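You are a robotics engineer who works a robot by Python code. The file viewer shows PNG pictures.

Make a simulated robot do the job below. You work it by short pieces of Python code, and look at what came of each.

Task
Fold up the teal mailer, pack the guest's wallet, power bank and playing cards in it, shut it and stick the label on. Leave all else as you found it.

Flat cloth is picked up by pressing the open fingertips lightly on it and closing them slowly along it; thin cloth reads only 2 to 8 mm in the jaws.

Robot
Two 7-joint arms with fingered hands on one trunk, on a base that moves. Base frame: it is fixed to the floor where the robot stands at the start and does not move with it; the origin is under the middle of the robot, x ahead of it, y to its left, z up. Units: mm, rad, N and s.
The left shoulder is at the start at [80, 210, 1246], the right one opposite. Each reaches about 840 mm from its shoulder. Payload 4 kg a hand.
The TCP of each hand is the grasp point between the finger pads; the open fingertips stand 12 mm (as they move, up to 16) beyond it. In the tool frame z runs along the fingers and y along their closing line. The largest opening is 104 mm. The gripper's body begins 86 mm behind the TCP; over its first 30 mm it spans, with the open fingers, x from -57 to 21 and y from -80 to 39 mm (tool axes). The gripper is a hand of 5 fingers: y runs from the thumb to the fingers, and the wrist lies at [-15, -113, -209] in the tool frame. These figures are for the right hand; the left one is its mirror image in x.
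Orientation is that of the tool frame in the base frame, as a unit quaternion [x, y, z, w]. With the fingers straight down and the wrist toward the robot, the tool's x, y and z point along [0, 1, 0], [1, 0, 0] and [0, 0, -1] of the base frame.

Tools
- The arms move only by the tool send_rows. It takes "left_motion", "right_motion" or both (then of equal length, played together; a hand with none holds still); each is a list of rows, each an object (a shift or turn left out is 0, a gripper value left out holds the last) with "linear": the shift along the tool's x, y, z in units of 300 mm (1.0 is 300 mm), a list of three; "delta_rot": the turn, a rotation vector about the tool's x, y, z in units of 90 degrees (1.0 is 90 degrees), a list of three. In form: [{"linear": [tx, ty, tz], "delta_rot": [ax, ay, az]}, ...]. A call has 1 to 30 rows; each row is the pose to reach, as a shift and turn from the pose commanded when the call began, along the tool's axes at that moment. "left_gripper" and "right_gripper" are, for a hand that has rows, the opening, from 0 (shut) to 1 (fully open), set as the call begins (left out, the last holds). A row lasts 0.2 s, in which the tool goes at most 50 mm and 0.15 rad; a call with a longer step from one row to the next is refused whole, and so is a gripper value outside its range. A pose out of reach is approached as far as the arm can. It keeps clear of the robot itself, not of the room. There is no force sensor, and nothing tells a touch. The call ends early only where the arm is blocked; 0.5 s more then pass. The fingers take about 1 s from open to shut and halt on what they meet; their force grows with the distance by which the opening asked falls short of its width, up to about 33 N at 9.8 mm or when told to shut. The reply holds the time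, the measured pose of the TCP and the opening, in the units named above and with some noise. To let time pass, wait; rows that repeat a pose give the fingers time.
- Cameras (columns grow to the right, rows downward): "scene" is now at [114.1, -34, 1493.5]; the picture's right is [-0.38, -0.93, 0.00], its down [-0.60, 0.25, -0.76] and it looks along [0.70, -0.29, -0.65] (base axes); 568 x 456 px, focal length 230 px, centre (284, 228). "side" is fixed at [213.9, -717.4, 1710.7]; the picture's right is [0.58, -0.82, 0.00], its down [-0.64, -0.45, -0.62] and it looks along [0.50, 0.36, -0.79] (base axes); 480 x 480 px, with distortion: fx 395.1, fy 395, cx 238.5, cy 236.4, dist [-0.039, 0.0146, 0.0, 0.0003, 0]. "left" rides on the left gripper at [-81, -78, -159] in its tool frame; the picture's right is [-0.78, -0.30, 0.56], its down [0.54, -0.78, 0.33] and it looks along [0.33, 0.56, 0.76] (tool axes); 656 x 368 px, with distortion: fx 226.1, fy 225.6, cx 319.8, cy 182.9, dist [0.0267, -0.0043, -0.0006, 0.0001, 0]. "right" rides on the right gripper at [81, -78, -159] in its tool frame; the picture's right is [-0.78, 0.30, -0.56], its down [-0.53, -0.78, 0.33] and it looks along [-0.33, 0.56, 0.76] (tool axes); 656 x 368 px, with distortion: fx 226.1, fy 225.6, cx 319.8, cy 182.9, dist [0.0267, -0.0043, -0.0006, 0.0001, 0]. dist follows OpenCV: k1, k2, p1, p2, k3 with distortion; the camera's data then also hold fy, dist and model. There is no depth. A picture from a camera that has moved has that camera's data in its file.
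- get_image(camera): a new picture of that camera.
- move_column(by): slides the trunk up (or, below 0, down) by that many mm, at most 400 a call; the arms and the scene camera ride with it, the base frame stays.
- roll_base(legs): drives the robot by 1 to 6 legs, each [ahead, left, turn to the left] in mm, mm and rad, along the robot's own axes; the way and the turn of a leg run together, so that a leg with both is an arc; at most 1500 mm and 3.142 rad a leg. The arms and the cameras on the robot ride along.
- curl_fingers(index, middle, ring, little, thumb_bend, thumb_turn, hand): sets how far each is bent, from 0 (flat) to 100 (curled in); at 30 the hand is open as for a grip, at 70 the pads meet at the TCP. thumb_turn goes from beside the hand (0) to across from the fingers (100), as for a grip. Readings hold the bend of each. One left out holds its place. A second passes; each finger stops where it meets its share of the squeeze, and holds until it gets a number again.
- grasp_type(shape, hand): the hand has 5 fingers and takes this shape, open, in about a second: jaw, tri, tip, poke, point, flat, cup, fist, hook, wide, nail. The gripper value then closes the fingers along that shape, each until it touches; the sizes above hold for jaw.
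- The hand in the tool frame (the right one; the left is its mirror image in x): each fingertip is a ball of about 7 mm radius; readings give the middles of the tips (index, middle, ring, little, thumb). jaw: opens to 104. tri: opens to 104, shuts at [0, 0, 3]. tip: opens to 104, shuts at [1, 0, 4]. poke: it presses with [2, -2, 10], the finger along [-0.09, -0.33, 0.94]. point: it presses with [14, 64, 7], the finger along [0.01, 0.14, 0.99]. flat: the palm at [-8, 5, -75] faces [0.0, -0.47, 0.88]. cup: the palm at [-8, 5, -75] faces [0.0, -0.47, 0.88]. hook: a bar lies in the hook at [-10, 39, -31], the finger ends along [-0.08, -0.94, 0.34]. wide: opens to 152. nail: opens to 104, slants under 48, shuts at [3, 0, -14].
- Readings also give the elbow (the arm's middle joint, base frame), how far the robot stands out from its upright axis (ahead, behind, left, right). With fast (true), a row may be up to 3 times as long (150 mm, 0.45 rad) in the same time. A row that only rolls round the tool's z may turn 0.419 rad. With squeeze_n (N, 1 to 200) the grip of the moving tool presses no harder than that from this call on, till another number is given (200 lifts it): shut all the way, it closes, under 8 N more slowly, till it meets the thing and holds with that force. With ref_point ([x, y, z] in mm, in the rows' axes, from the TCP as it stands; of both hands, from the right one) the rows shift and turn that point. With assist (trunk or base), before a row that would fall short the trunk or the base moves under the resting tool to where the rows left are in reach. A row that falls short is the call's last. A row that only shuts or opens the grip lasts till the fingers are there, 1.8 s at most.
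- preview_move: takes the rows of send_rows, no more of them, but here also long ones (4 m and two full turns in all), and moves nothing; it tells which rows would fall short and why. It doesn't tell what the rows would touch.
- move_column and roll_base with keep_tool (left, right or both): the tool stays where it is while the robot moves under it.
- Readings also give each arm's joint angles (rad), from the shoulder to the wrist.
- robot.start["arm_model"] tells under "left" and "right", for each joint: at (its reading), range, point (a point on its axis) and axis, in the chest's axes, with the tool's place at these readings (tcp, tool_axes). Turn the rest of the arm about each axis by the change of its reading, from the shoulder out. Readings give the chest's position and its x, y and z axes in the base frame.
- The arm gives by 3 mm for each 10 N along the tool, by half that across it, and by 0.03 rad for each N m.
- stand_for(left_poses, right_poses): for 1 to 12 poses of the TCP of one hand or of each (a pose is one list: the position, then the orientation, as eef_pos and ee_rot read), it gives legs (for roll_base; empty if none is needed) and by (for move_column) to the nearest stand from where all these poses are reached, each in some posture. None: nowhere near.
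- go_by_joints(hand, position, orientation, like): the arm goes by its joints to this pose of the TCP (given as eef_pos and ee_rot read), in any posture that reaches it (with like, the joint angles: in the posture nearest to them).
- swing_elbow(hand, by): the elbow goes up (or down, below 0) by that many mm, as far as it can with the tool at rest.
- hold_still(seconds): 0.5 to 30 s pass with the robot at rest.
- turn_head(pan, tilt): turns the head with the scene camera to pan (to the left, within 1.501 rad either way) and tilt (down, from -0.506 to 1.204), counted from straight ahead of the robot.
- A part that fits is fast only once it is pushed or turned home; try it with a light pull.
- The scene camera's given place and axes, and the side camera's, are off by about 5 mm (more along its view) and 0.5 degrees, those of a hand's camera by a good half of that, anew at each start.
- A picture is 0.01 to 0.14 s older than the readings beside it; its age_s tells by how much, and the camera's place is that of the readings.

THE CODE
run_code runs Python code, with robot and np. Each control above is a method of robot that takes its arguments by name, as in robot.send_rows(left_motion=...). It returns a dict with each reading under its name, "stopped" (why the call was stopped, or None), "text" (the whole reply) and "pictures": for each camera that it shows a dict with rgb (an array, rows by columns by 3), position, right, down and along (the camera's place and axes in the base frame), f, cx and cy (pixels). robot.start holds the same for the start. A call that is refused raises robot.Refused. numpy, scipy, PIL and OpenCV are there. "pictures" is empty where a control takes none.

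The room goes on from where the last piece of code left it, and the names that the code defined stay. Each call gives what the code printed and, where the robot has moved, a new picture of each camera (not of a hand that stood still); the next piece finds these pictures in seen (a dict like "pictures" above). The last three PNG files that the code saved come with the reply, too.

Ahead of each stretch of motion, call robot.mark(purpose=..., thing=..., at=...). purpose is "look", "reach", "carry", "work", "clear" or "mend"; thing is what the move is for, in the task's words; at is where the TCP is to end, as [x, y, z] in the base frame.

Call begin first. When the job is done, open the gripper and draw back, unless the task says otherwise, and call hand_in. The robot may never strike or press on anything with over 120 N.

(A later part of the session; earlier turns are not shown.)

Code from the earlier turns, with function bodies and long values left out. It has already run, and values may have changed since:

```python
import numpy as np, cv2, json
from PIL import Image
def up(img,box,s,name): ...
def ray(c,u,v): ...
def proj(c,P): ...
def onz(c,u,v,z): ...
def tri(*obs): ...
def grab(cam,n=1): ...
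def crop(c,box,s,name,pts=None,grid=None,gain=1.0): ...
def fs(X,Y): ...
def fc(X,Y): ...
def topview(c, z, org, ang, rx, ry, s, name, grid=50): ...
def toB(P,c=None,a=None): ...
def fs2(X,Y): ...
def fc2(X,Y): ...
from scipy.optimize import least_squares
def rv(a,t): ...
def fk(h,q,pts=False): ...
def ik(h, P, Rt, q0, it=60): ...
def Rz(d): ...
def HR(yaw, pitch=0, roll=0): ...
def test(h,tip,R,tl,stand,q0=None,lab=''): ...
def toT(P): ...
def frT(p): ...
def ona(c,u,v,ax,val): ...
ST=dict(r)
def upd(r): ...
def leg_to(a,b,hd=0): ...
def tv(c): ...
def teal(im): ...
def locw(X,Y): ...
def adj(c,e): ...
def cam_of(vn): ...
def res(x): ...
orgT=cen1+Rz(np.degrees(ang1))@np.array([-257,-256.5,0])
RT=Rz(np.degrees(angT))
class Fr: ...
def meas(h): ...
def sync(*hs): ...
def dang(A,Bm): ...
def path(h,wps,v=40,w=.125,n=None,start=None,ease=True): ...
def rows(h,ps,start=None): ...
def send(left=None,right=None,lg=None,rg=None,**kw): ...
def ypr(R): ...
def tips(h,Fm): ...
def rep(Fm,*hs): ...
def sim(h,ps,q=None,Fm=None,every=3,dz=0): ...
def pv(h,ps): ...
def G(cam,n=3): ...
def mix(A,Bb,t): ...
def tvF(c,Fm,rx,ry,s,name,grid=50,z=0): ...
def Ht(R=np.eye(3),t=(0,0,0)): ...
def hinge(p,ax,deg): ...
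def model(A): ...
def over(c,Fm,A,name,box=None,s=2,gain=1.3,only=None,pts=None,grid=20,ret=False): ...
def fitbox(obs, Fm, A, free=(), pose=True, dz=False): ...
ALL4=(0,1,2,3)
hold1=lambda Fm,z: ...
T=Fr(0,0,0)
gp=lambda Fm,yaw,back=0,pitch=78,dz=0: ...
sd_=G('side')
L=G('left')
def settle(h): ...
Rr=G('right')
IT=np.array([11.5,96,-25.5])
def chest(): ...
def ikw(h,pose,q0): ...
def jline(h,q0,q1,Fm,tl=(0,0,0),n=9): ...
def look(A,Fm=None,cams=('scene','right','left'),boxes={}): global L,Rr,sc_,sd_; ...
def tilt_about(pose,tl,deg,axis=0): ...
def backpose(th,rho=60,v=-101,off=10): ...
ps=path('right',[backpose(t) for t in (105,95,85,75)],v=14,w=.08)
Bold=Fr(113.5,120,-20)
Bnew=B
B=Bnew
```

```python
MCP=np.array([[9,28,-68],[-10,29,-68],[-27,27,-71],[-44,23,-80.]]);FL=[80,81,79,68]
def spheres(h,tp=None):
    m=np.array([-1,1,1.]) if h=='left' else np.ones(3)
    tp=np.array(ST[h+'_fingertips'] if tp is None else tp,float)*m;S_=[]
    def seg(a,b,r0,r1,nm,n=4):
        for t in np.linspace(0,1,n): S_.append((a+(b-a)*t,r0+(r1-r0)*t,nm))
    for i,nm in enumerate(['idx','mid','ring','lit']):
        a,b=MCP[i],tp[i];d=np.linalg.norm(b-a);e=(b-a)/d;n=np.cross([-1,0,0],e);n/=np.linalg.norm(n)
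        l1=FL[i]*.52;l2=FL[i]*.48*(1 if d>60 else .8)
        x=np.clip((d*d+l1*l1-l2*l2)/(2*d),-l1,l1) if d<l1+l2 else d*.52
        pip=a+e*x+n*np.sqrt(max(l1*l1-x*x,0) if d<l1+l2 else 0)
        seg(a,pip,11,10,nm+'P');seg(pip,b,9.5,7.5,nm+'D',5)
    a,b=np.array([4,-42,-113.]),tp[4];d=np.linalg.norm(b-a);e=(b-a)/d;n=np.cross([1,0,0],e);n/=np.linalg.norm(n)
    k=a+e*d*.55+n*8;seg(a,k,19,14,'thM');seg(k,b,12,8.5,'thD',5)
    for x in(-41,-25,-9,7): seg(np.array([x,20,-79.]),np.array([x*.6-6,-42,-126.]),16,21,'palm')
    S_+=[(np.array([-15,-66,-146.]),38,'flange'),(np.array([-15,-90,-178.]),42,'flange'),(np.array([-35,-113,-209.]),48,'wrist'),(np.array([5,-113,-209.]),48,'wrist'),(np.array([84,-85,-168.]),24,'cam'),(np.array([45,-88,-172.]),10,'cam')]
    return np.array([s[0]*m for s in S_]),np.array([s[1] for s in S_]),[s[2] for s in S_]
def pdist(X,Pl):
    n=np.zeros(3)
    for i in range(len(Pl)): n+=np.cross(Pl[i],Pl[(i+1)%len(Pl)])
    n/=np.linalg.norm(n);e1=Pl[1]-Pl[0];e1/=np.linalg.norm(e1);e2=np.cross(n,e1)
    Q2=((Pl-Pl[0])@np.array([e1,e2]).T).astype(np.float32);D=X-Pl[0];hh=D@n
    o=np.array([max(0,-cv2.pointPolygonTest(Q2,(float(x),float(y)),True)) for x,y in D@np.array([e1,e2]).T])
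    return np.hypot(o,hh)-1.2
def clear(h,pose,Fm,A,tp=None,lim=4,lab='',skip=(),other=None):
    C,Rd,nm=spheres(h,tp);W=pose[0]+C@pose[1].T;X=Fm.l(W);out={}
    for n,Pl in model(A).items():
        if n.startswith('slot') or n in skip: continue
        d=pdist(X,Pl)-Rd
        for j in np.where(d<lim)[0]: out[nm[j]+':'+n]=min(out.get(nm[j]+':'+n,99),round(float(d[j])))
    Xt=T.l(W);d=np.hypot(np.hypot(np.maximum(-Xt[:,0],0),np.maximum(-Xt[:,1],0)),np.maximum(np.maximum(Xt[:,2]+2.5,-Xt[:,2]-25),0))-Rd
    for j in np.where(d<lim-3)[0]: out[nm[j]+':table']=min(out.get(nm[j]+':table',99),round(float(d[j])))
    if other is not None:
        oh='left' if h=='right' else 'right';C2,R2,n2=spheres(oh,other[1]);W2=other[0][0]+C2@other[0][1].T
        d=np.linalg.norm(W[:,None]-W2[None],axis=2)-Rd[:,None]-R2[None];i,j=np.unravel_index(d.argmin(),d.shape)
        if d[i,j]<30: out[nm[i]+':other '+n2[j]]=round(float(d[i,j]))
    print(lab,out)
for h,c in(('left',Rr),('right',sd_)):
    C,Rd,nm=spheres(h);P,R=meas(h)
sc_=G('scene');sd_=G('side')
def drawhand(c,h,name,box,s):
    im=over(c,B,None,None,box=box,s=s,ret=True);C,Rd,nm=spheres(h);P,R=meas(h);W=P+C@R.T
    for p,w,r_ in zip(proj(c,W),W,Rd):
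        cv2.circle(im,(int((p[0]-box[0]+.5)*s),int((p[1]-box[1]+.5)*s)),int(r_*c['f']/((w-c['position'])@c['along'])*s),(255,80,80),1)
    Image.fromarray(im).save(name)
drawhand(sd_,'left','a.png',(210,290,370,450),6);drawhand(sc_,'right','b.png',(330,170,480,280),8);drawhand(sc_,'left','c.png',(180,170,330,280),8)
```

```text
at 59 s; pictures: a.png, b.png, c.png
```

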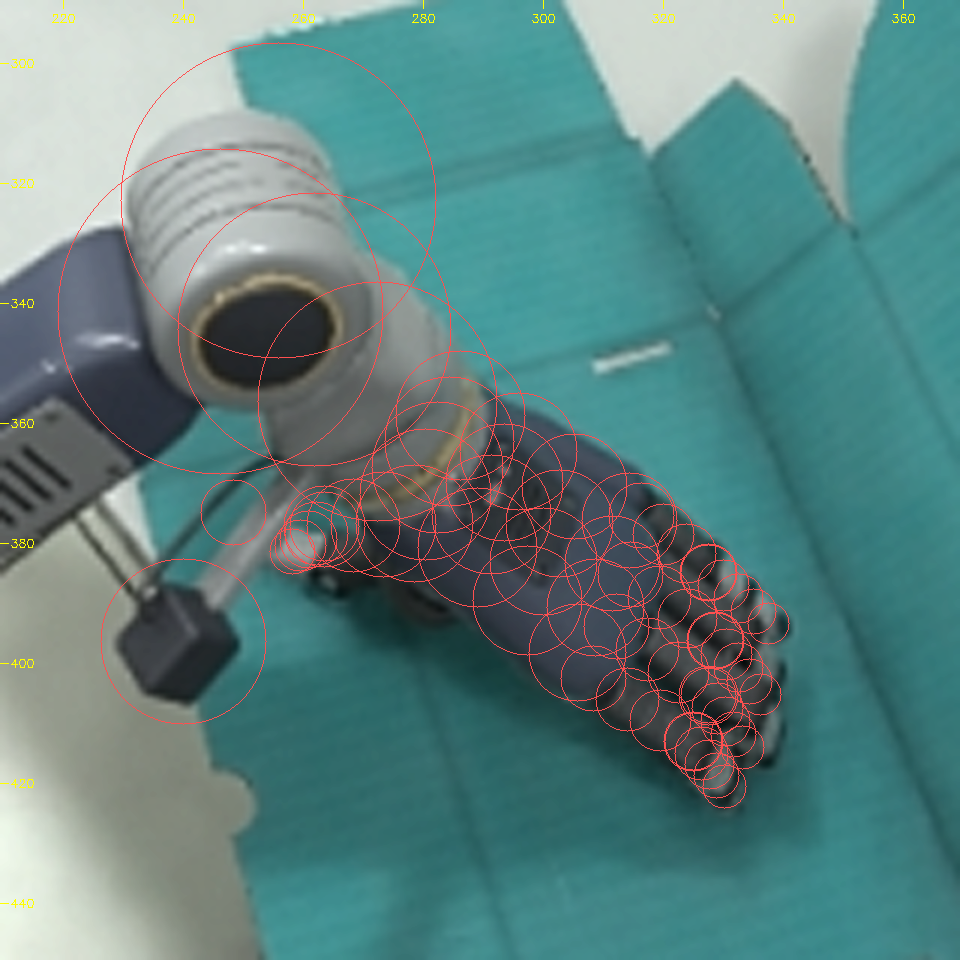

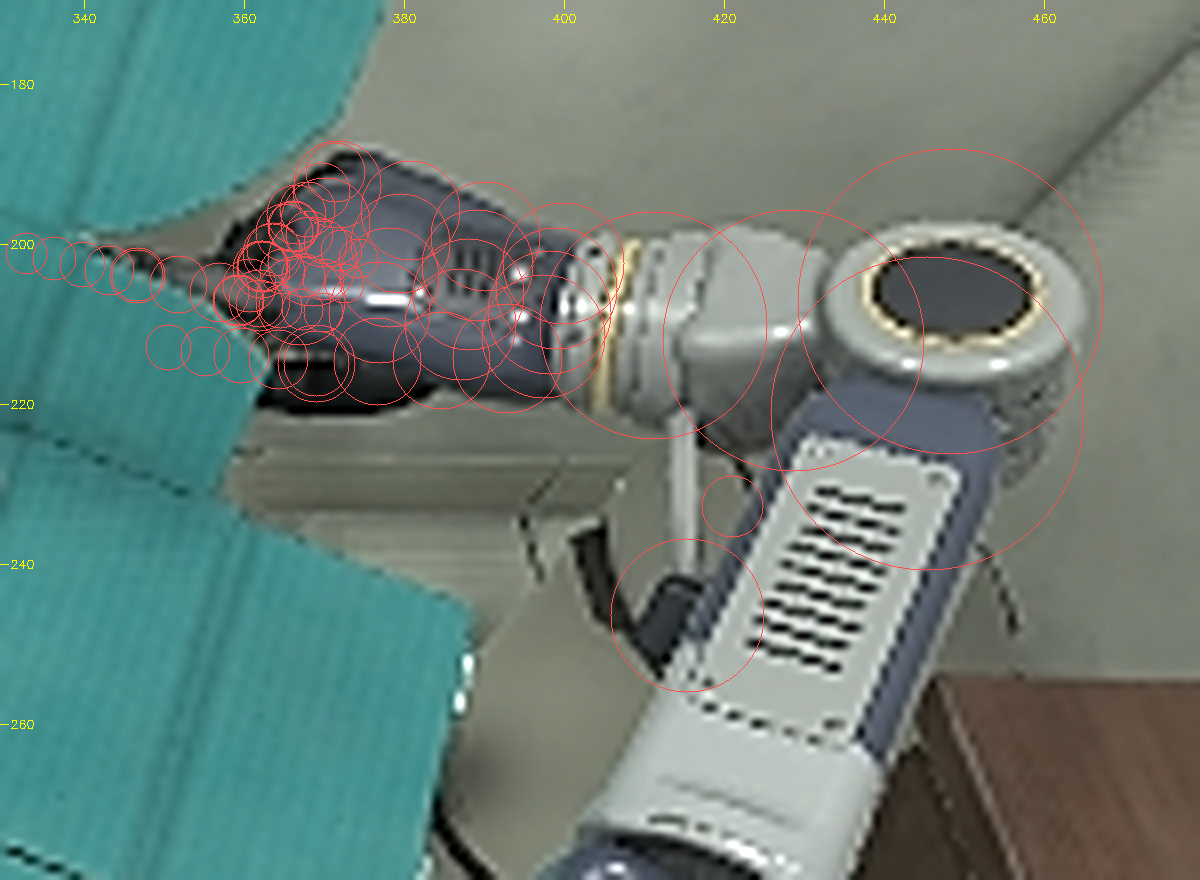

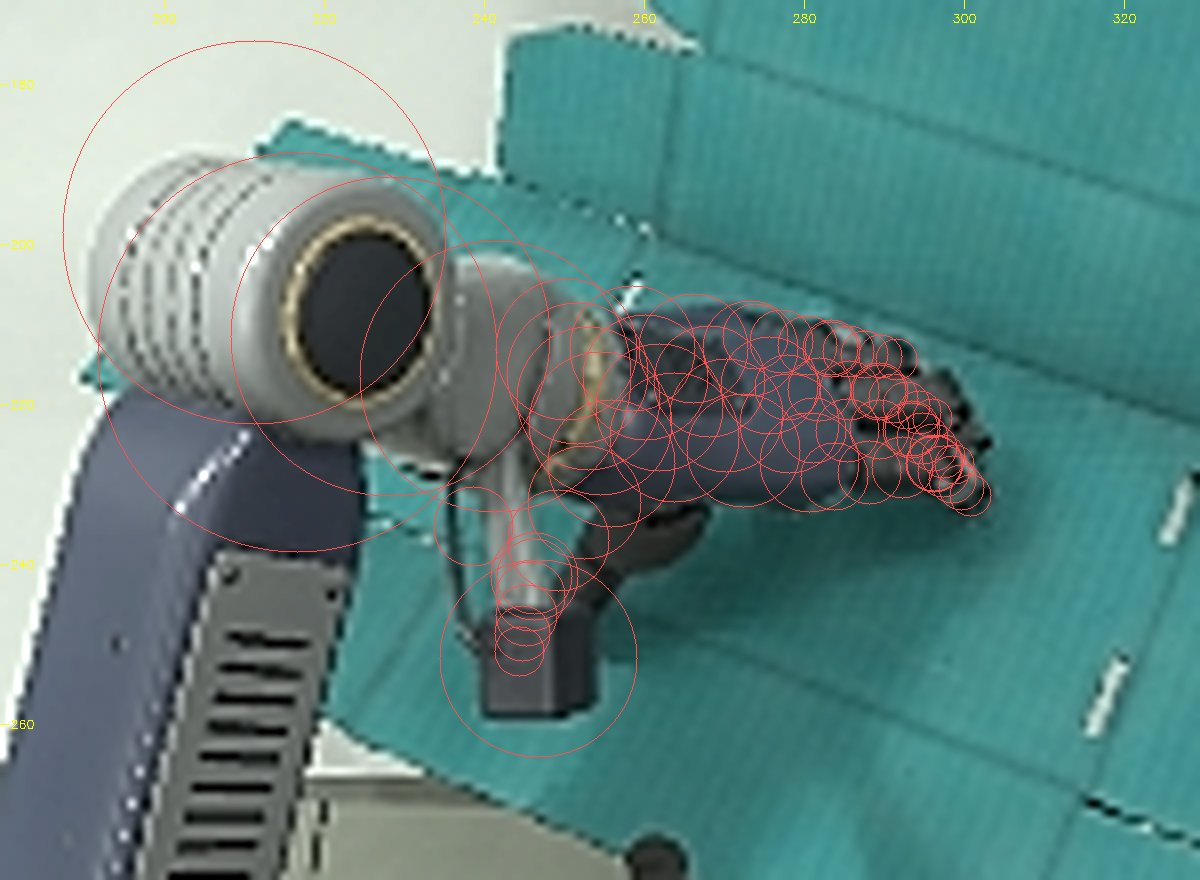

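```python
def spheres(h,tp=None):
    m=np.array([-1,1,1.]) if h=='left' else np.ones(3)
    tp=np.array(ST[h+'_fingertips'] if tp is None else tp,float)*m;S_=[]
    def seg(a,b,r0,r1,nm,n=4):
        for t in np.linspace(0,1,n): S_.append((a+(b-a)*t,r0+(r1-r0)*t,nm))
    for i,nm in enumerate(['idx','mid','ring','lit']):
        a,b=MCP[i],tp[i];d=np.linalg.norm(b-a);e=(b-a)/d;n=np.cross([-1,0,0],e);n/=np.linalg.norm(n)
        l1=FL[i]*.52;l2=FL[i]*.48*(1 if d>60 else .8)
        x=np.clip((d*d+l1*l1-l2*l2)/(2*d),-l1,l1) if d<l1+l2 else d*.52
        pip=a+e*x+n*np.sqrt(max(l1*l1-x*x,0) if d<l1+l2 else 0)
        seg(a,pip,10.5,9.5,nm+'P');seg(pip,b,9,7.5,nm+'D',5)
    a,b=np.array([8,-25,-95.]),tp[4];d=np.linalg.norm(b-a);e=(b-a)/d;n=np.cross([1,0,0],e);n/=np.linalg.norm(n)
    k=a+e*d*.55+n*np.clip((104-d)*1.2,0,25);seg(a,k,16,13,'thM');seg(k,b,11,8.5,'thD',5)
    for x in(-41,-25,-9,6): seg(np.array([x,20,-79.]),np.array([x*.6-6,-40,-124.]),15,20,'palm')
    S_+=[(np.array([-15,-62,-141.]),32,'flange'),(np.array([-15,-88,-176.]),36,'flange'),(np.array([-15,-113,-209.]),52,'wrist'),(np.array([83,-82,-164.]),21,'cam'),(np.array([45,-78,-160.]),9,'cam')]
    return np.array([s[0]*m for s in S_]),np.array([s[1] for s in S_]),[s[2] for s in S_]
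robot.mark(purpose='work',thing='teal mailer back wall',at=list(ST['left_eef_pos']))
r=upd(robot.curl_fingers(thumb_turn=20,thumb_bend=15,hand='left'));rep(B,'left');print(ST['left_fingertips'])
```

```text
left tcp [-47.8  19.5  -3.5] ypr [-42.9  -2.6   0.6] dev [2.1 2.5 9.4] 0.016 w 140.7 [14.0, 13.0, 13.0, 0.0, 8.0, 100.0] 
   tips [[9.2, -41.2, 8.3], [24.6, -31.0, 6.6], [32.9, -17.7, 10.7], [39.8, -1.0, 30.0], [-105.9, 63.9, 6.0]] 
   q [-0.265, 0.281, -0.01, 1.829, 0.45, -1.677, -0.731] elbow [-198.1  326.2   39.9]
[[-5.6, 82.4, -15.6], [12.4, 86.8, -13.9], [27.8, 83.7, -17.7], [45.0, 76.5, -36.5], [-6.9, -73.2, -6.3]]
at 61 s; pictures: scene, left, side
```

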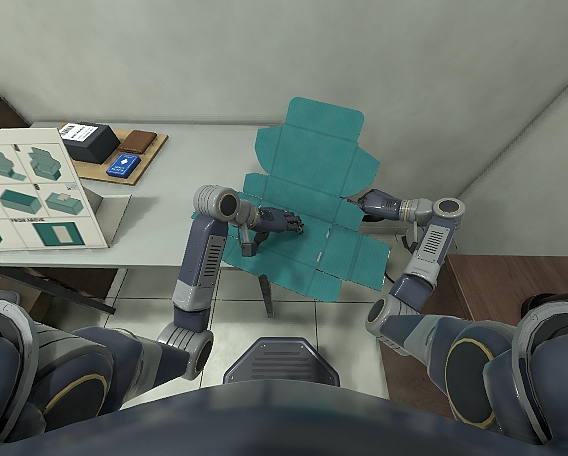

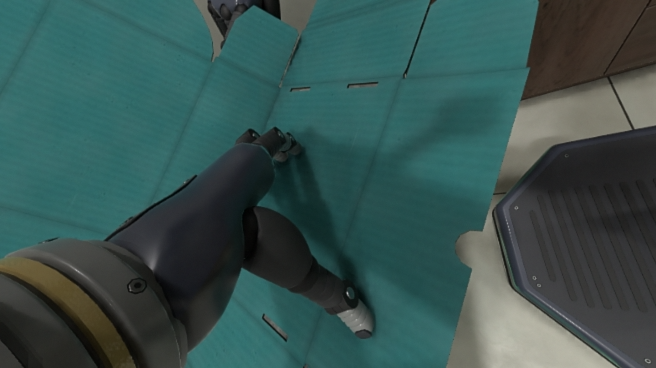

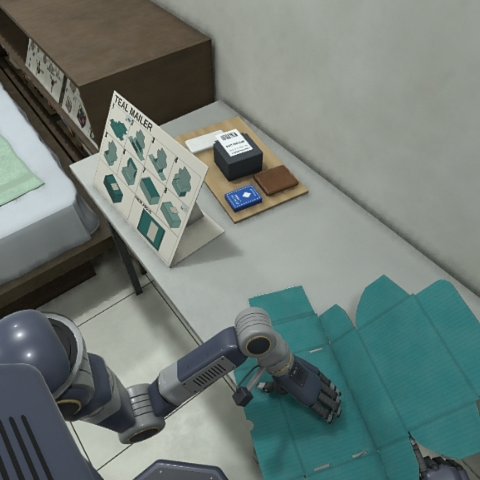

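```python
robot.mark(purpose='reach',thing='teal mailer',at=B.w([-50,20,0]).tolist())
r=send(left=path('left',[B.pose((-48,20,25),-43,3)]))
r=upd(robot.grasp_type(shape='flat',hand='left'));sync('left');rep(B);print(ST['left_fingertips'])
look({'B':60,'lid':-5,'eBR':3},cams=('right','side'))
```

```text
left tcp [-47.2  19.9  26.2] ypr [-43.1   3.1   0.5] dev [0. 0. 0.] 0.000 w 0.0 [0.0, 1.0, 2.0, 0.0, 34.0, 7.0] 
   tips [[13.1, -53.3, 55.6], [36.0, -43.0, 50.8], [44.0, -22.3, 53.2], [42.3, 9.4, 65.7], [-38.8, -47.9, 75.7]] 
   q [-0.234, 0.284, 0.024, 1.899, 0.546, -1.7, -0.745] elbow [-193.5  326.    41.8]
right tcp [ 157.8 -166.2  -23. ] ypr [ 90.9  30.  -14.1] dev [ 0.5  2.1 -0.2] 0.004 w 47.0 [2.0, 98.0, 96.0, 95.0, 100.0, 80.0] 
   tips [[129.2, -96.2, 39.3], [158.0, -201.2, 20.5], [172.0, -205.2, 23.2], [182.1, -206.7, 27.2], [122.1, -153.3, 16.5]] 
   q [0.293, 0.443, 0.332, 1.244, 1.051, -1.71, -1.794] elbow [-144.6 -101.    53.4]
[[-12.0, 95.5, -24.3], [11.1, 104.9, -18.8], [31.7, 96.8, -21.5], [53.8, 74.6, -35.0], [-43.4, 55.1, -46.9]]
at 64 s; pictures: scene, left, side, a.png, b.png
```

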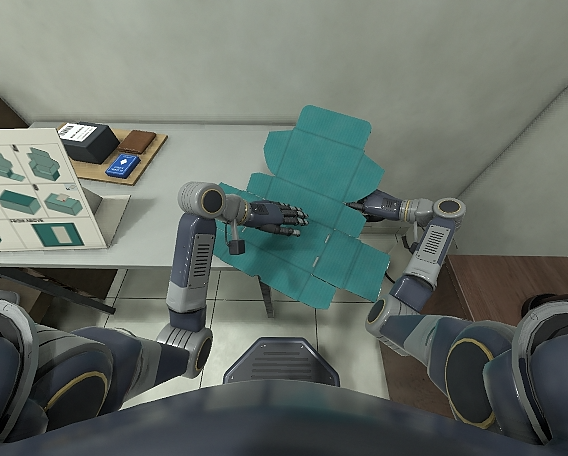

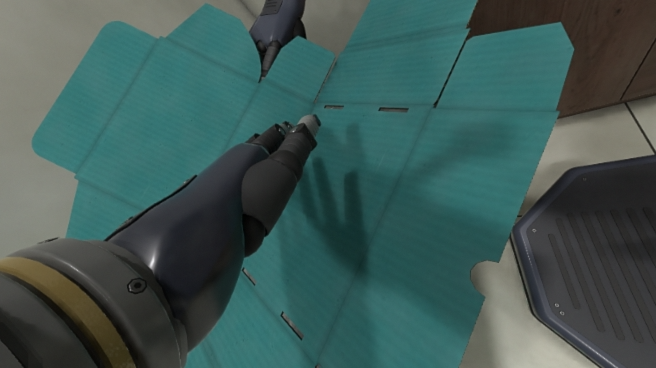

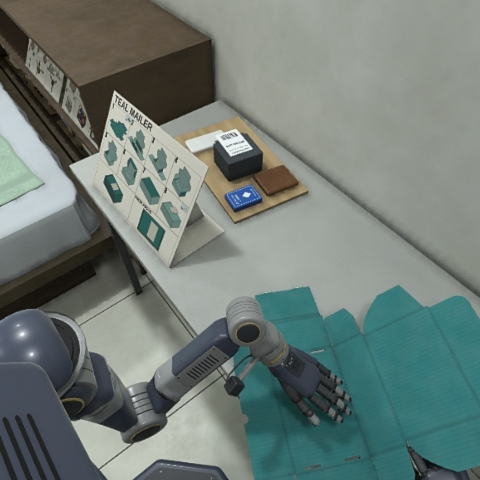

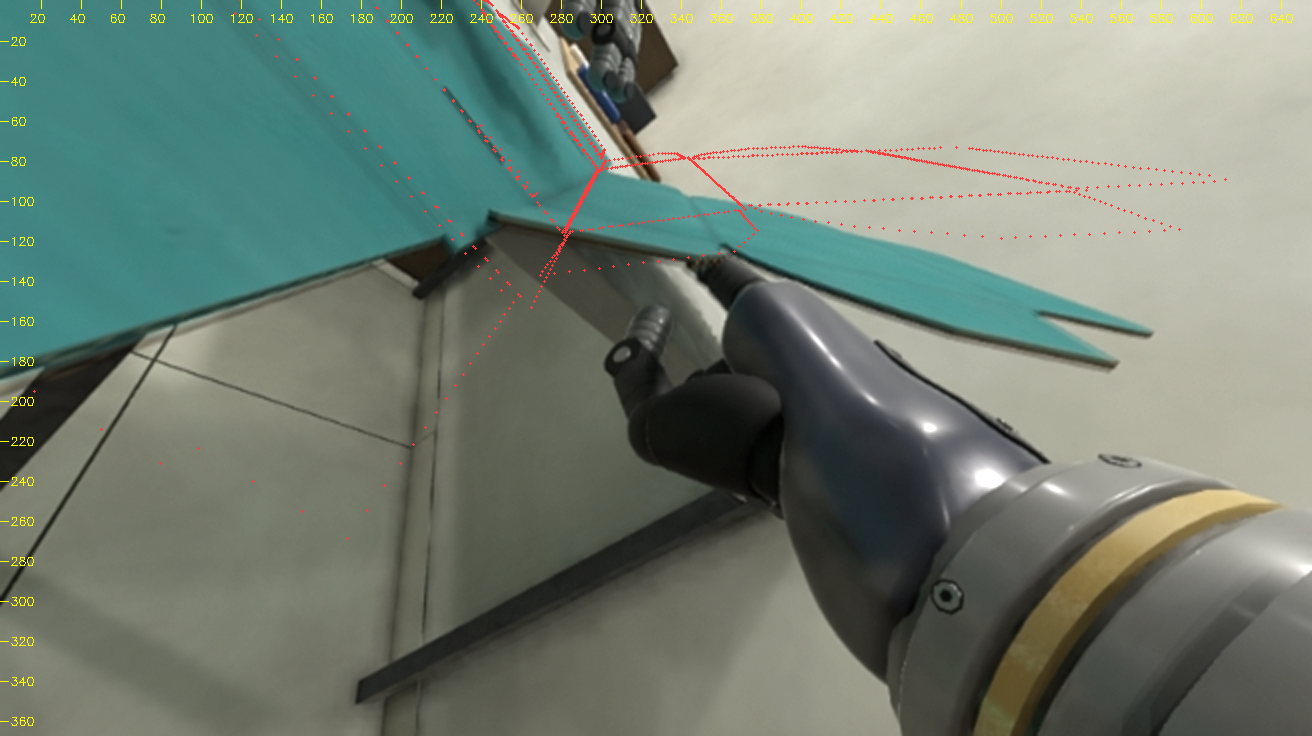

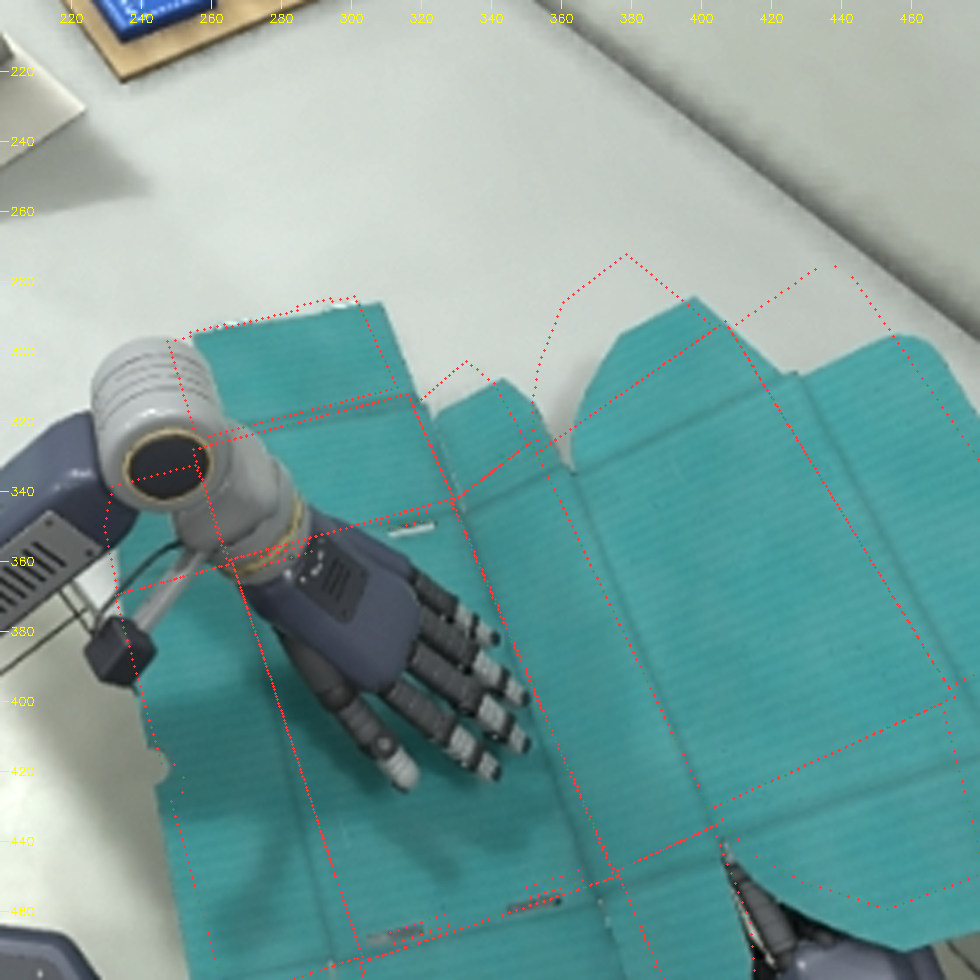

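```python
class Fr:
    def __init__(s,a,b,phi,z=0,rx=0,ry=0):
        s.a,s.b,s.phi,s.z,s.rx,s.ry=a,b,phi,z,rx,ry; s.R=RT@Rz(phi)@rv([1,0,0],np.radians(rx))@rv([0,1,0],np.radians(ry)); s.o=orgT+RT@np.array([a,b,z])
    def w(s,p): return s.o+np.array(p,float)@s.R.T
    def l(s,P): return (np.array(P,float)-s.o)@s.R
    def pose(s,p,yaw,pitch=0,roll=0,tl=(0,0,0)):
        R=s.R@HR(yaw,pitch,roll); return (s.w(p)-R@np.array(tl,float),R)
    def flat(s): return Fr(s.a,s.b,s.phi)
    def __repr__(s): return 'Fr(%.1f,%.1f,%.1f,z%.1f,rx%.1f,ry%.1f)'%(s.a,s.b,s.phi,s.z,s.rx,s.ry)
T=Fr(0,0,0);B=Fr(B.a,B.b,B.phi)
def fitbox(obs,Fm,A,free=(),pose=True,dz=False,tilt=False):
    free=list(free)
    def mk(x):
        F_=Fr(Fm.a+x[0],Fm.b+x[1],Fm.phi+x[2],Fm.z+x[3],Fm.rx+x[4],Fm.ry+x[5]);A_=dict(A);A_.update({k:A.get(k,0)+x[6+i] for i,k in enumerate(free)});return F_,A_
    def rs(x):
        F_,A_=mk(x);M=model(A_)
        return np.r_[np.concatenate([proj(c,F_.w(M[n][i] if np.isscalar(i) else M[n][list(i)].mean(0)))[0]-uv for c,uv,n,i in obs]),x[:3]*(.003 if pose else 30),x[3]*(.05 if dz or tilt else 30),x[4:6]*(.05 if tilt else 30),x[6:]*.003]
    s=least_squares(rs,np.zeros(6+len(free)));F_,A_=mk(s.x)
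    print(F_,{k:round(float(A_[k]),1) for k in free},'res',np.round(s.fun[:2*len(obs)],1).tolist());return F_,A_
L=G('left');sc_=G('scene')
Bt,At=fitbox([(L,(334.5,107.3),'slotR1',ALL4),(L,(394,109.5),'slotR-1',ALL4),(L,(292,325),'slotL-1',ALL4),(L,(559,111),'F',1),(L,(574,52),'eFR',3),(L,(562,21),'eFR',2),(L,(496,263),'F',2),(L,(486,296),'F',6),(sd_,(308.5,286),'iL',10),(sd_,(398,284.3),'fL',5),(sd_,(427.5,305.5),'lid',2),(sd_,(362.5,334.5),'lid',3),(sd_,(317,350.5),'slotL1',ALL4),(L,(161,37),'lid',1),(L,(208,4),'fR',5),(L,(76,178),'lid',2)],B,{'B':40},free=['F','B','lid'],tilt=True)
over(L,Bt,At,'a.png');over(Rr,Bt,At,'b.png');over(sc_,Bt,At,'c.png',box=(170,90,460,330),s=4)
print(ST['right_fingertips'])
```

```text
Fr(105.1,126.2,-27.9,z-0.4,rx-0.5,ry1.6) {'F': -2.9, 'B': 43.3, 'lid': -1.0} res [-0.6, 0.3, -0.6, -0.2, -0.2, 0.0, 0.6, 0.4, 0.2, -1.5, -0.9, 1.6, 2.0, -0.8, -1.5, 0.8, -0.0, 0.2, 0.3, 0.1, -1.3, 0.1, 0.1, 0.9, 0.3, 0.0, 0.8, -0.4, -1.5, -0.0, 0.6, -0.7]
[[11.4, 94.5, -23.0], [-10.3, -9.3, -54.1], [-24.5, -13.3, -55.6], [-35.3, -14.0, -57.6], [24.7, 35.1, -34.0]]
at 64 s; pictures: a.png, b.png, c.png
```

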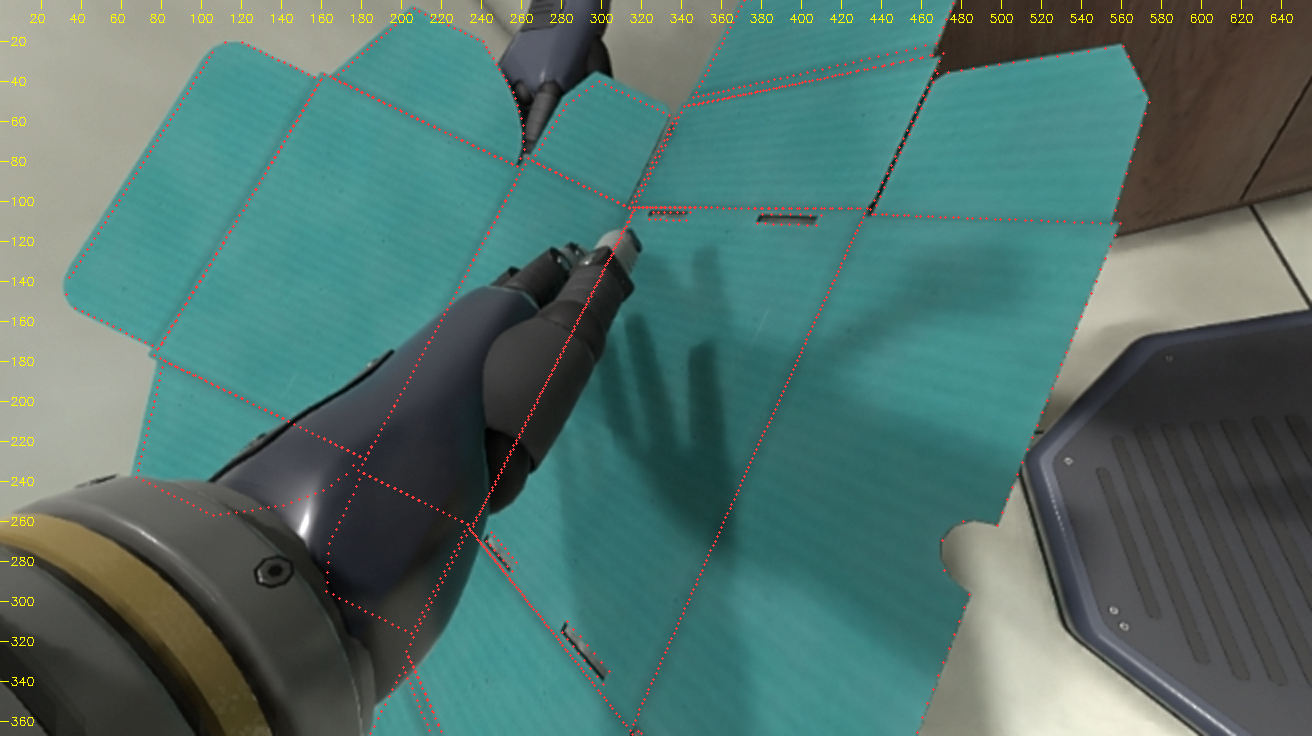

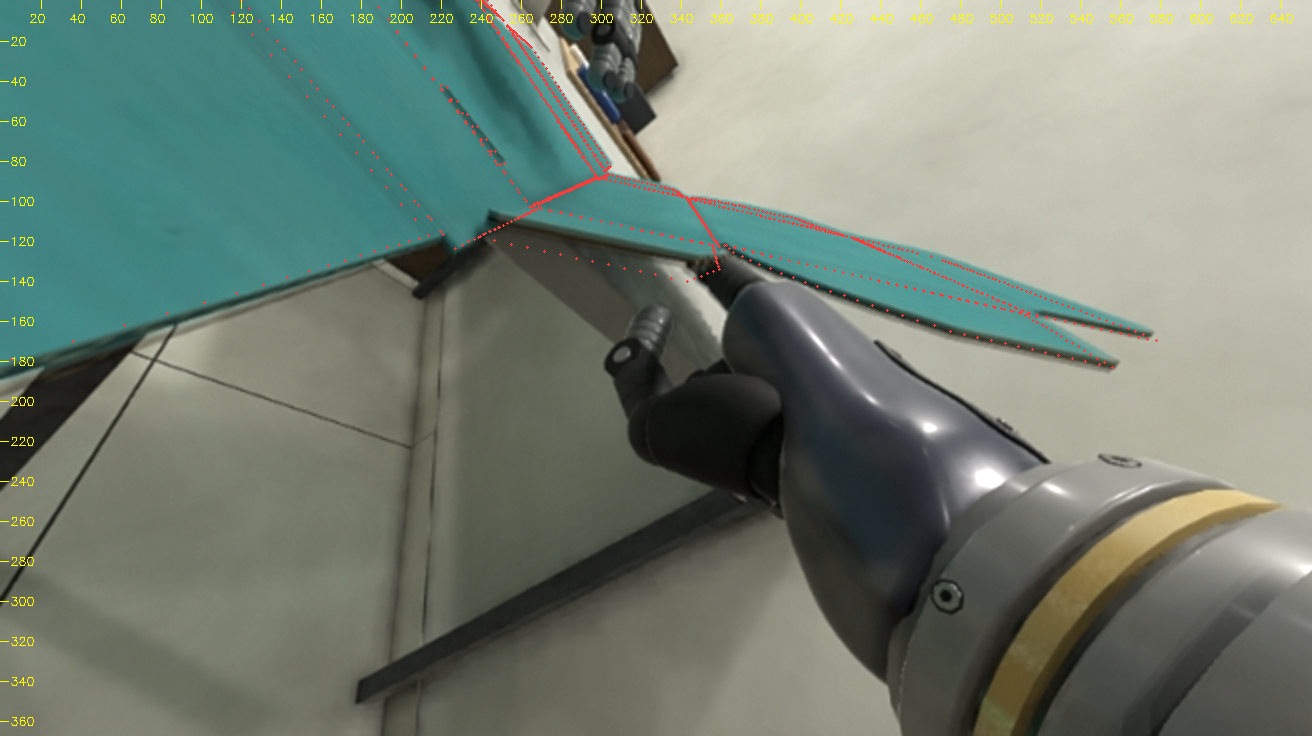

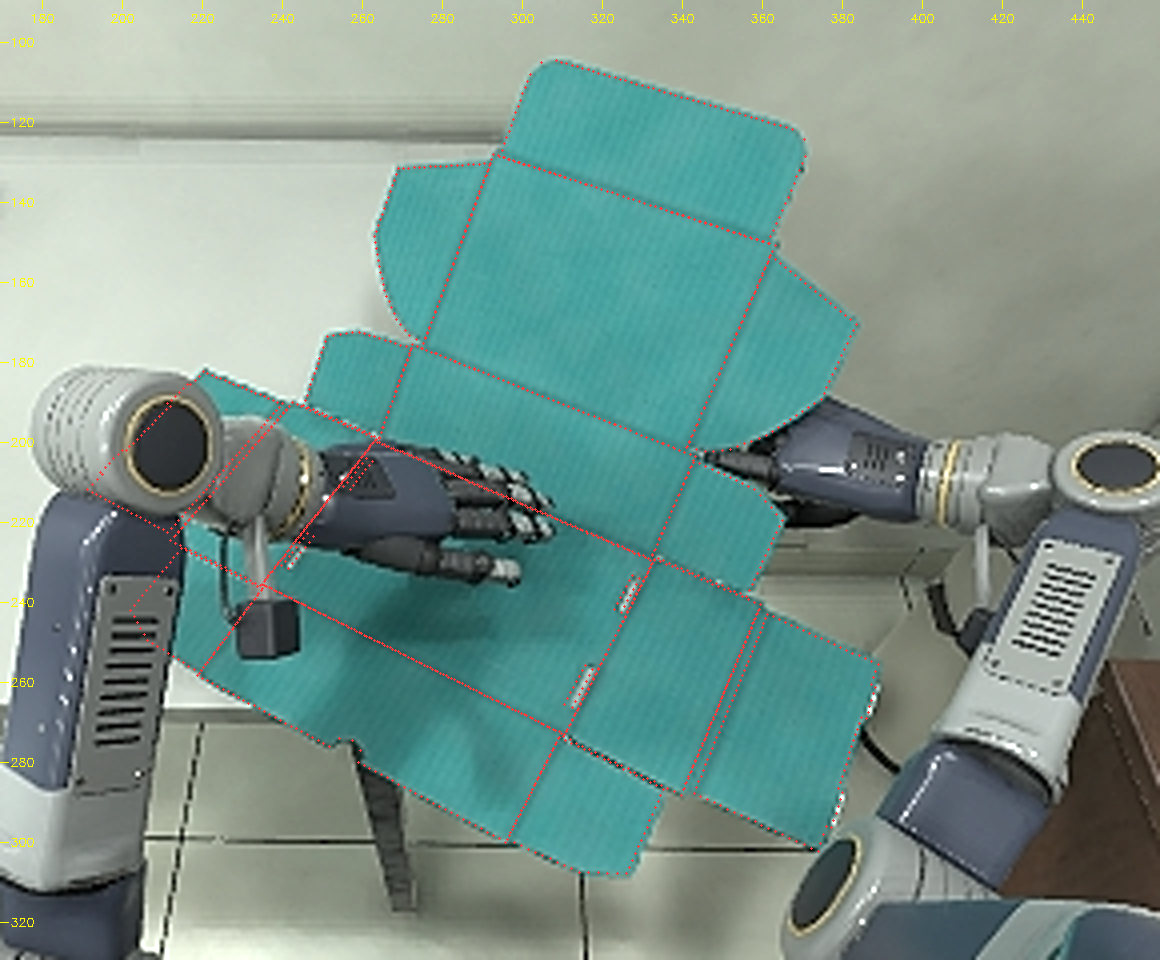

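```python
B=Bt.flat();L=G('left',6);Rr=G('right',6);sd_=G('side',6)
P,R=meas('right');tp=P+np.array(ST['right_fingertips'])@R.T
print(tips('right',Bt))
clear('right',meas('right'),Bt,At,lim=10)
over(L,B,None,'a.png',box=(220,20,320,120),s=10,pts=tp[:1],grid=10,gain=1.6)
over(Rr,B,None,'b.png',box=(320,95,400,155),s=14,pts=tp[:1],grid=10,gain=1.6)
over(sd_,B,None,'c.png',box=(380,420,460,480),s=12,pts=tp[:1],grid=10,gain=1.6)
```

```text
[[ 142.1  -83.4   43.1]
 [ 180.7 -185.2   24.4]
 [ 194.9 -188.    27.6]
 [ 205.  -188.6   31.8]
 [ 140.8 -140.6   19.7]]
 {'idxP:B': 6, 'idxD:B': 5, 'idxD:lid': 5, 'idxP:eBR': 6, 'idxD:eBR': 6, 'idxP:fR': 4, 'idxD:fR': 5}
at 64 s; pictures: a.png, b.png, c.png
```

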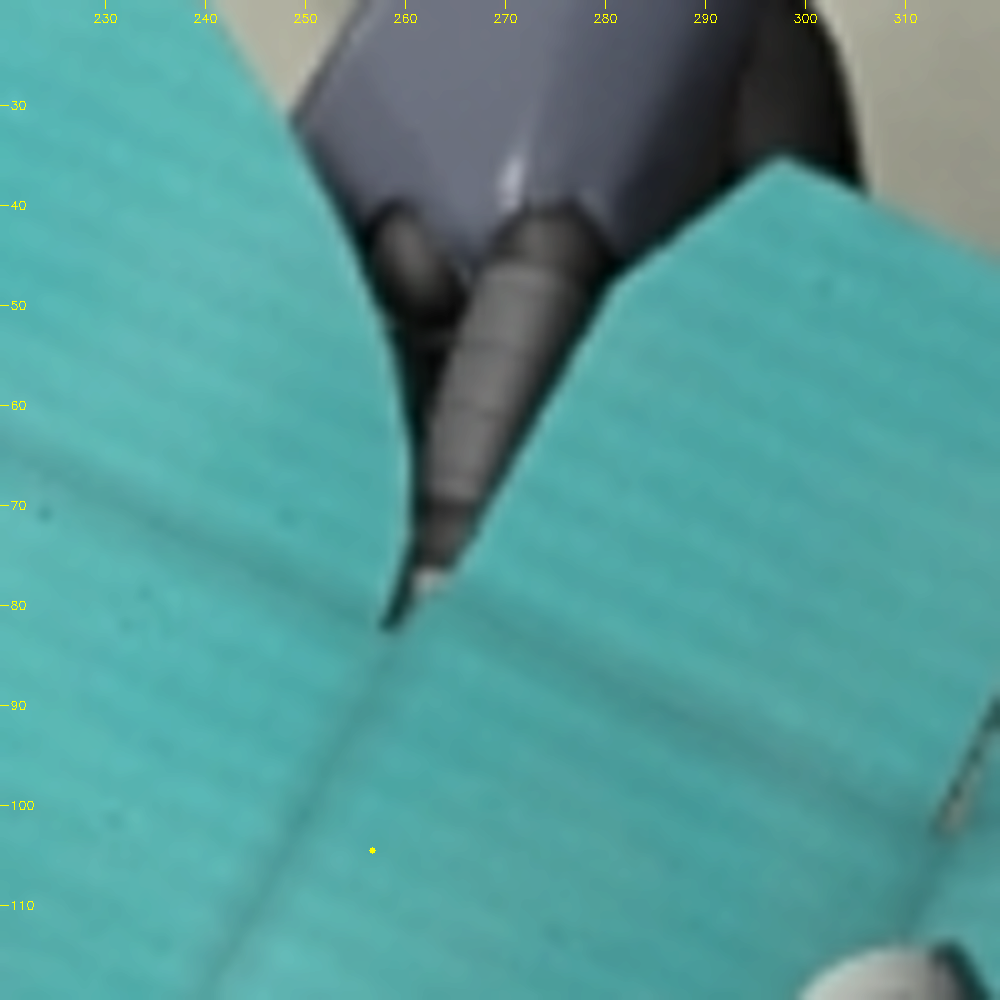

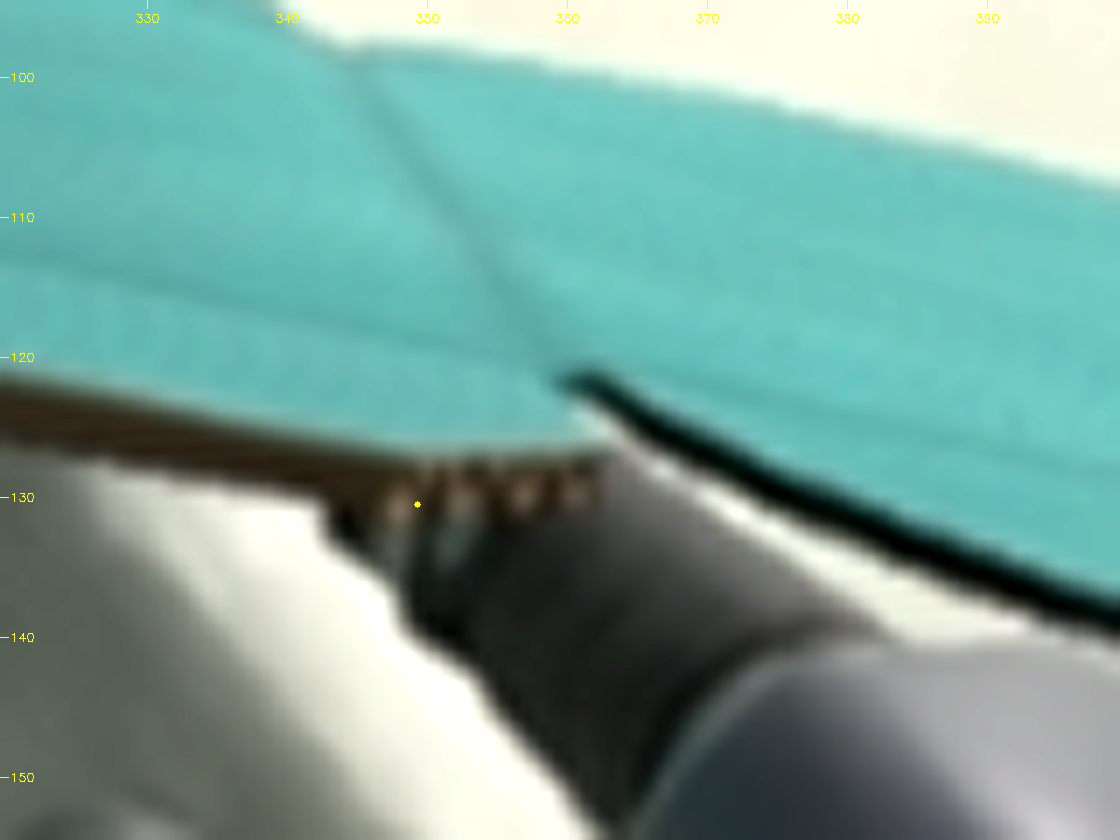

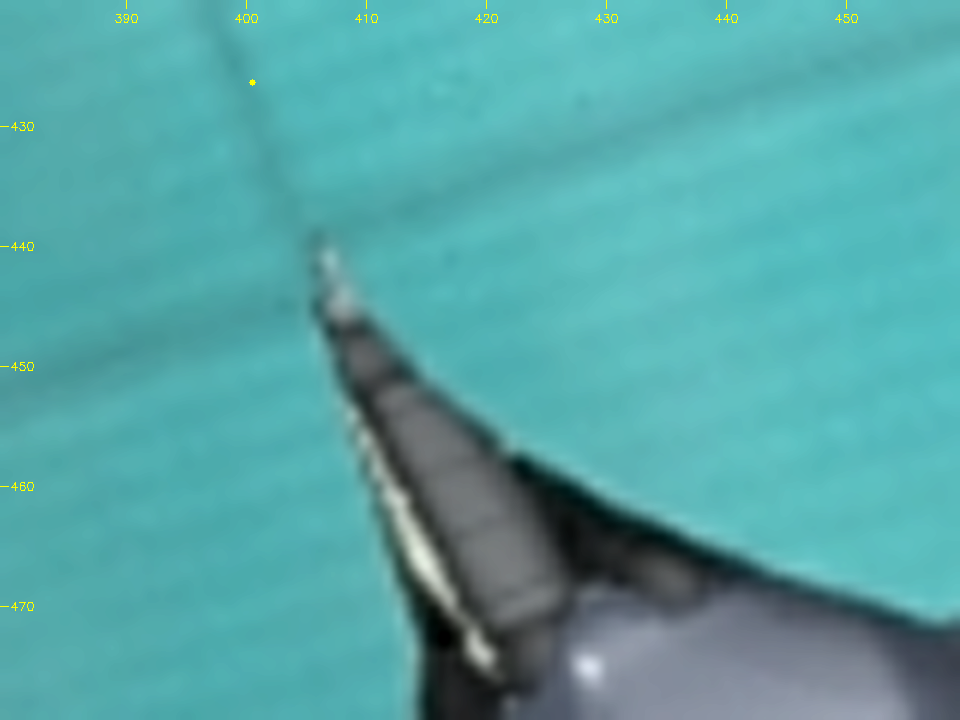

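```python
LM=np.array([11,105,-18.8]);LFL=np.array(ST['left_fingertips'])
holdF=lambda z,back=0:B.pose((12-back*.82,-45+back*.57,z),-35,15,3,LM)
for th in(43,100,120): clear('left',holdF(7.5),B,{'B':th},lab=th,lim=8,skip=('base',))
PTS=np.array([[13.5,61.8,1.3],[-9.3,-6.5,-55.1],[-26.6,-10.3,-57.7],[-37.8,-10.6,-59.6],[17.6,34,-28.2]]);PT=PTS[0]
def bp(th,rho=58,v=-66,off=9.5):
    t=np.radians(th);p=(76.5+rho*np.cos(t)+off*np.sin(t),v,-1+rho*np.sin(t)-off*np.cos(t))
    return B.pose(p,np.interp(th,[43,90,135,175],[114,108,106,98]),np.interp(th,[43,70,100,135,175],[52,42,32,22,18]),np.interp(th,[43,100,175],[-10,-15,-5]),PT)
q=None
for th in(43,60,75,90,105,120,135,150,172):
    clear('right',bp(th),B,{'B':th},tp=PTS,lab=th);q=sim('right',[bp(th)],q)
```

```text
43 {'idxD:table': 4, 'midD:table': 2, 'ringD:table': 4}
100 {'idxD:table': 4, 'midD:table': 2, 'ringD:table': 4}
120 {'idxD:table': 4, 'midD:table': 2, 'ringD:table': 4}
43 {'idxP:B': -5, 'idxD:B': -4, 'idxP:lid': -5, 'idxD:lid': -4, 'idxP:eBR': 3, 'idxP:fR': 0, 'idxD:fR': 2}
0 err 0 0.00 [0.33, 0.79, 0.29, 0.45, 1.2, -1.92, -2.11] el [ -62. -136.  109.] wr [ 196. -266.   28.]
60 {'idxP:B': -2, 'idxD:B': -2, 'idxP:lid': -2, 'idxD:lid': -2, 'idxP:fR': 2, 'idxD:fR': 3}
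0 err 0 0.00 [0.27, 0.64, 0.31, 0.85, 1.22, -1.91, -1.93] el [ -93. -114.   82.] wr [ 170. -259.   71.]
75 {'idxP:B': 1, 'idxD:B': 1, 'idxP:lid': 0, 'idxD:lid': 1}
0 err 0 0.00 [0.23, 0.55, 0.31, 1.11, 1.2, -1.89, -1.81] el [-117. -103.   67.] wr [ 143. -249.  105.]
90 {'idxD:B': 2, 'idxD:lid': 4}
0 err 0 0.00 [0.2, 0.46, 0.31, 1.32, 1.17, -1.86, -1.71] el [-139.  -94.   56.] wr [ 115. -235.  132.]
105 {'idxD:B': 2}
0 err 0 0.00 [0.18, 0.4, 0.29, 1.48, 1.13, -1.85, -1.63] el [-155.  -89.   50.] wr [  94. -220.  154.]
120 {'idxD:B': 2}
0 err 0 0.00 [0.16, 0.36, 0.28, 1.58, 1.08, -1.85, -1.54] el [-168.  -85.   45.] wr [  79. -205.  169.]
135 {'idxD:B': 2}
0 err 0 0.00 [0.14, 0.32, 0.25, 1.67, 1.02, -1.85, -1.46] el [-179.  -82.   42.] wr [  67. -189.  179.]
150 {'idxD:B': 2}
0 err 0 0.00 [0.12, 0.25, 0.25, 1.74, 0.99, -1.8, -1.41] el [-199.  -79.   38.] wr [  49. -179.  175.]
172 {'idxD:B': 2}
0 err 0 0.00 [0.09, 0.16, 0.25, 1.8, 0.94, -1.73, -1.34] el [-226.  -75.   34.] wr [  30. -166.  163.]
at 64 s; pictures: none, as the robot has not moved
```

```python
robot.mark(purpose='reach',thing='teal mailer',at=holdF(-1)[0].tolist())
r=send(left=path('left',[holdF(18)])+path('left',[holdF(-1)],v=7,start=holdF(18)))
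r=upd(robot.grasp_type(shape='point',hand='right'));rep(B);print(ST['right_fingertips'],ST['left_fingertips'])
look({'B':42,'lid':-1},cams=('right','side','scene'))
```

```text
left tcp [-68.9   2.  -44.9] ypr [-34.7  16.3   2.7] dev [ 3.1 -1.3  1.9] 0.024 w 0.0 [0.0, 0.0, 0.0, 3.0, 70.0, 0.0] 
   tips [[-6.6, -58.0, 4.3], [14.1, -45.8, 4.5], [20.4, -22.6, 8.9], [10.3, 9.3, 9.4], [-60.2, -56.6, 14.1]] 
   q [-0.202, -0.12, 0.066, 1.92, 0.761, -1.23, -1.035] elbow [-312.7  351.1   39.2]
right tcp [ 177.7 -150.3  -22.8] ypr [ 95.8  30.1 -14.1] dev [0.1 2.  0. ] 0.006 w 0.1 [28.0, 99.0, 98.0, 97.0, 100.0, 58.0] 
   tips [[152.9, -99.0, 1.5], [181.0, -184.8, 21.3], [193.7, -187.9, 28.6], [205.3, -187.8, 32.8], [148.1, -138.7, 11.4]] 
   q [0.293, 0.445, 0.332, 1.241, 1.051, -1.709, -1.794] elbow [-144.6 -101.    53.4]
[[13.0, 60.6, 2.4], [-10.5, -8.5, -54.4], [-24.2, -10.2, -60.2], [-36.4, -10.5, -61.8], [19.2, 32.7, -27.3]] [[-11.5, 96.0, -23.8], [10.3, 105.4, -20.1], [33.2, 98.6, -25.6], [53.6, 73.1, -32.6], [-40.4, 56.0, -47.1]]
at 68 s; pictures: scene, right, left, side, a.png, b.png, c.png
```

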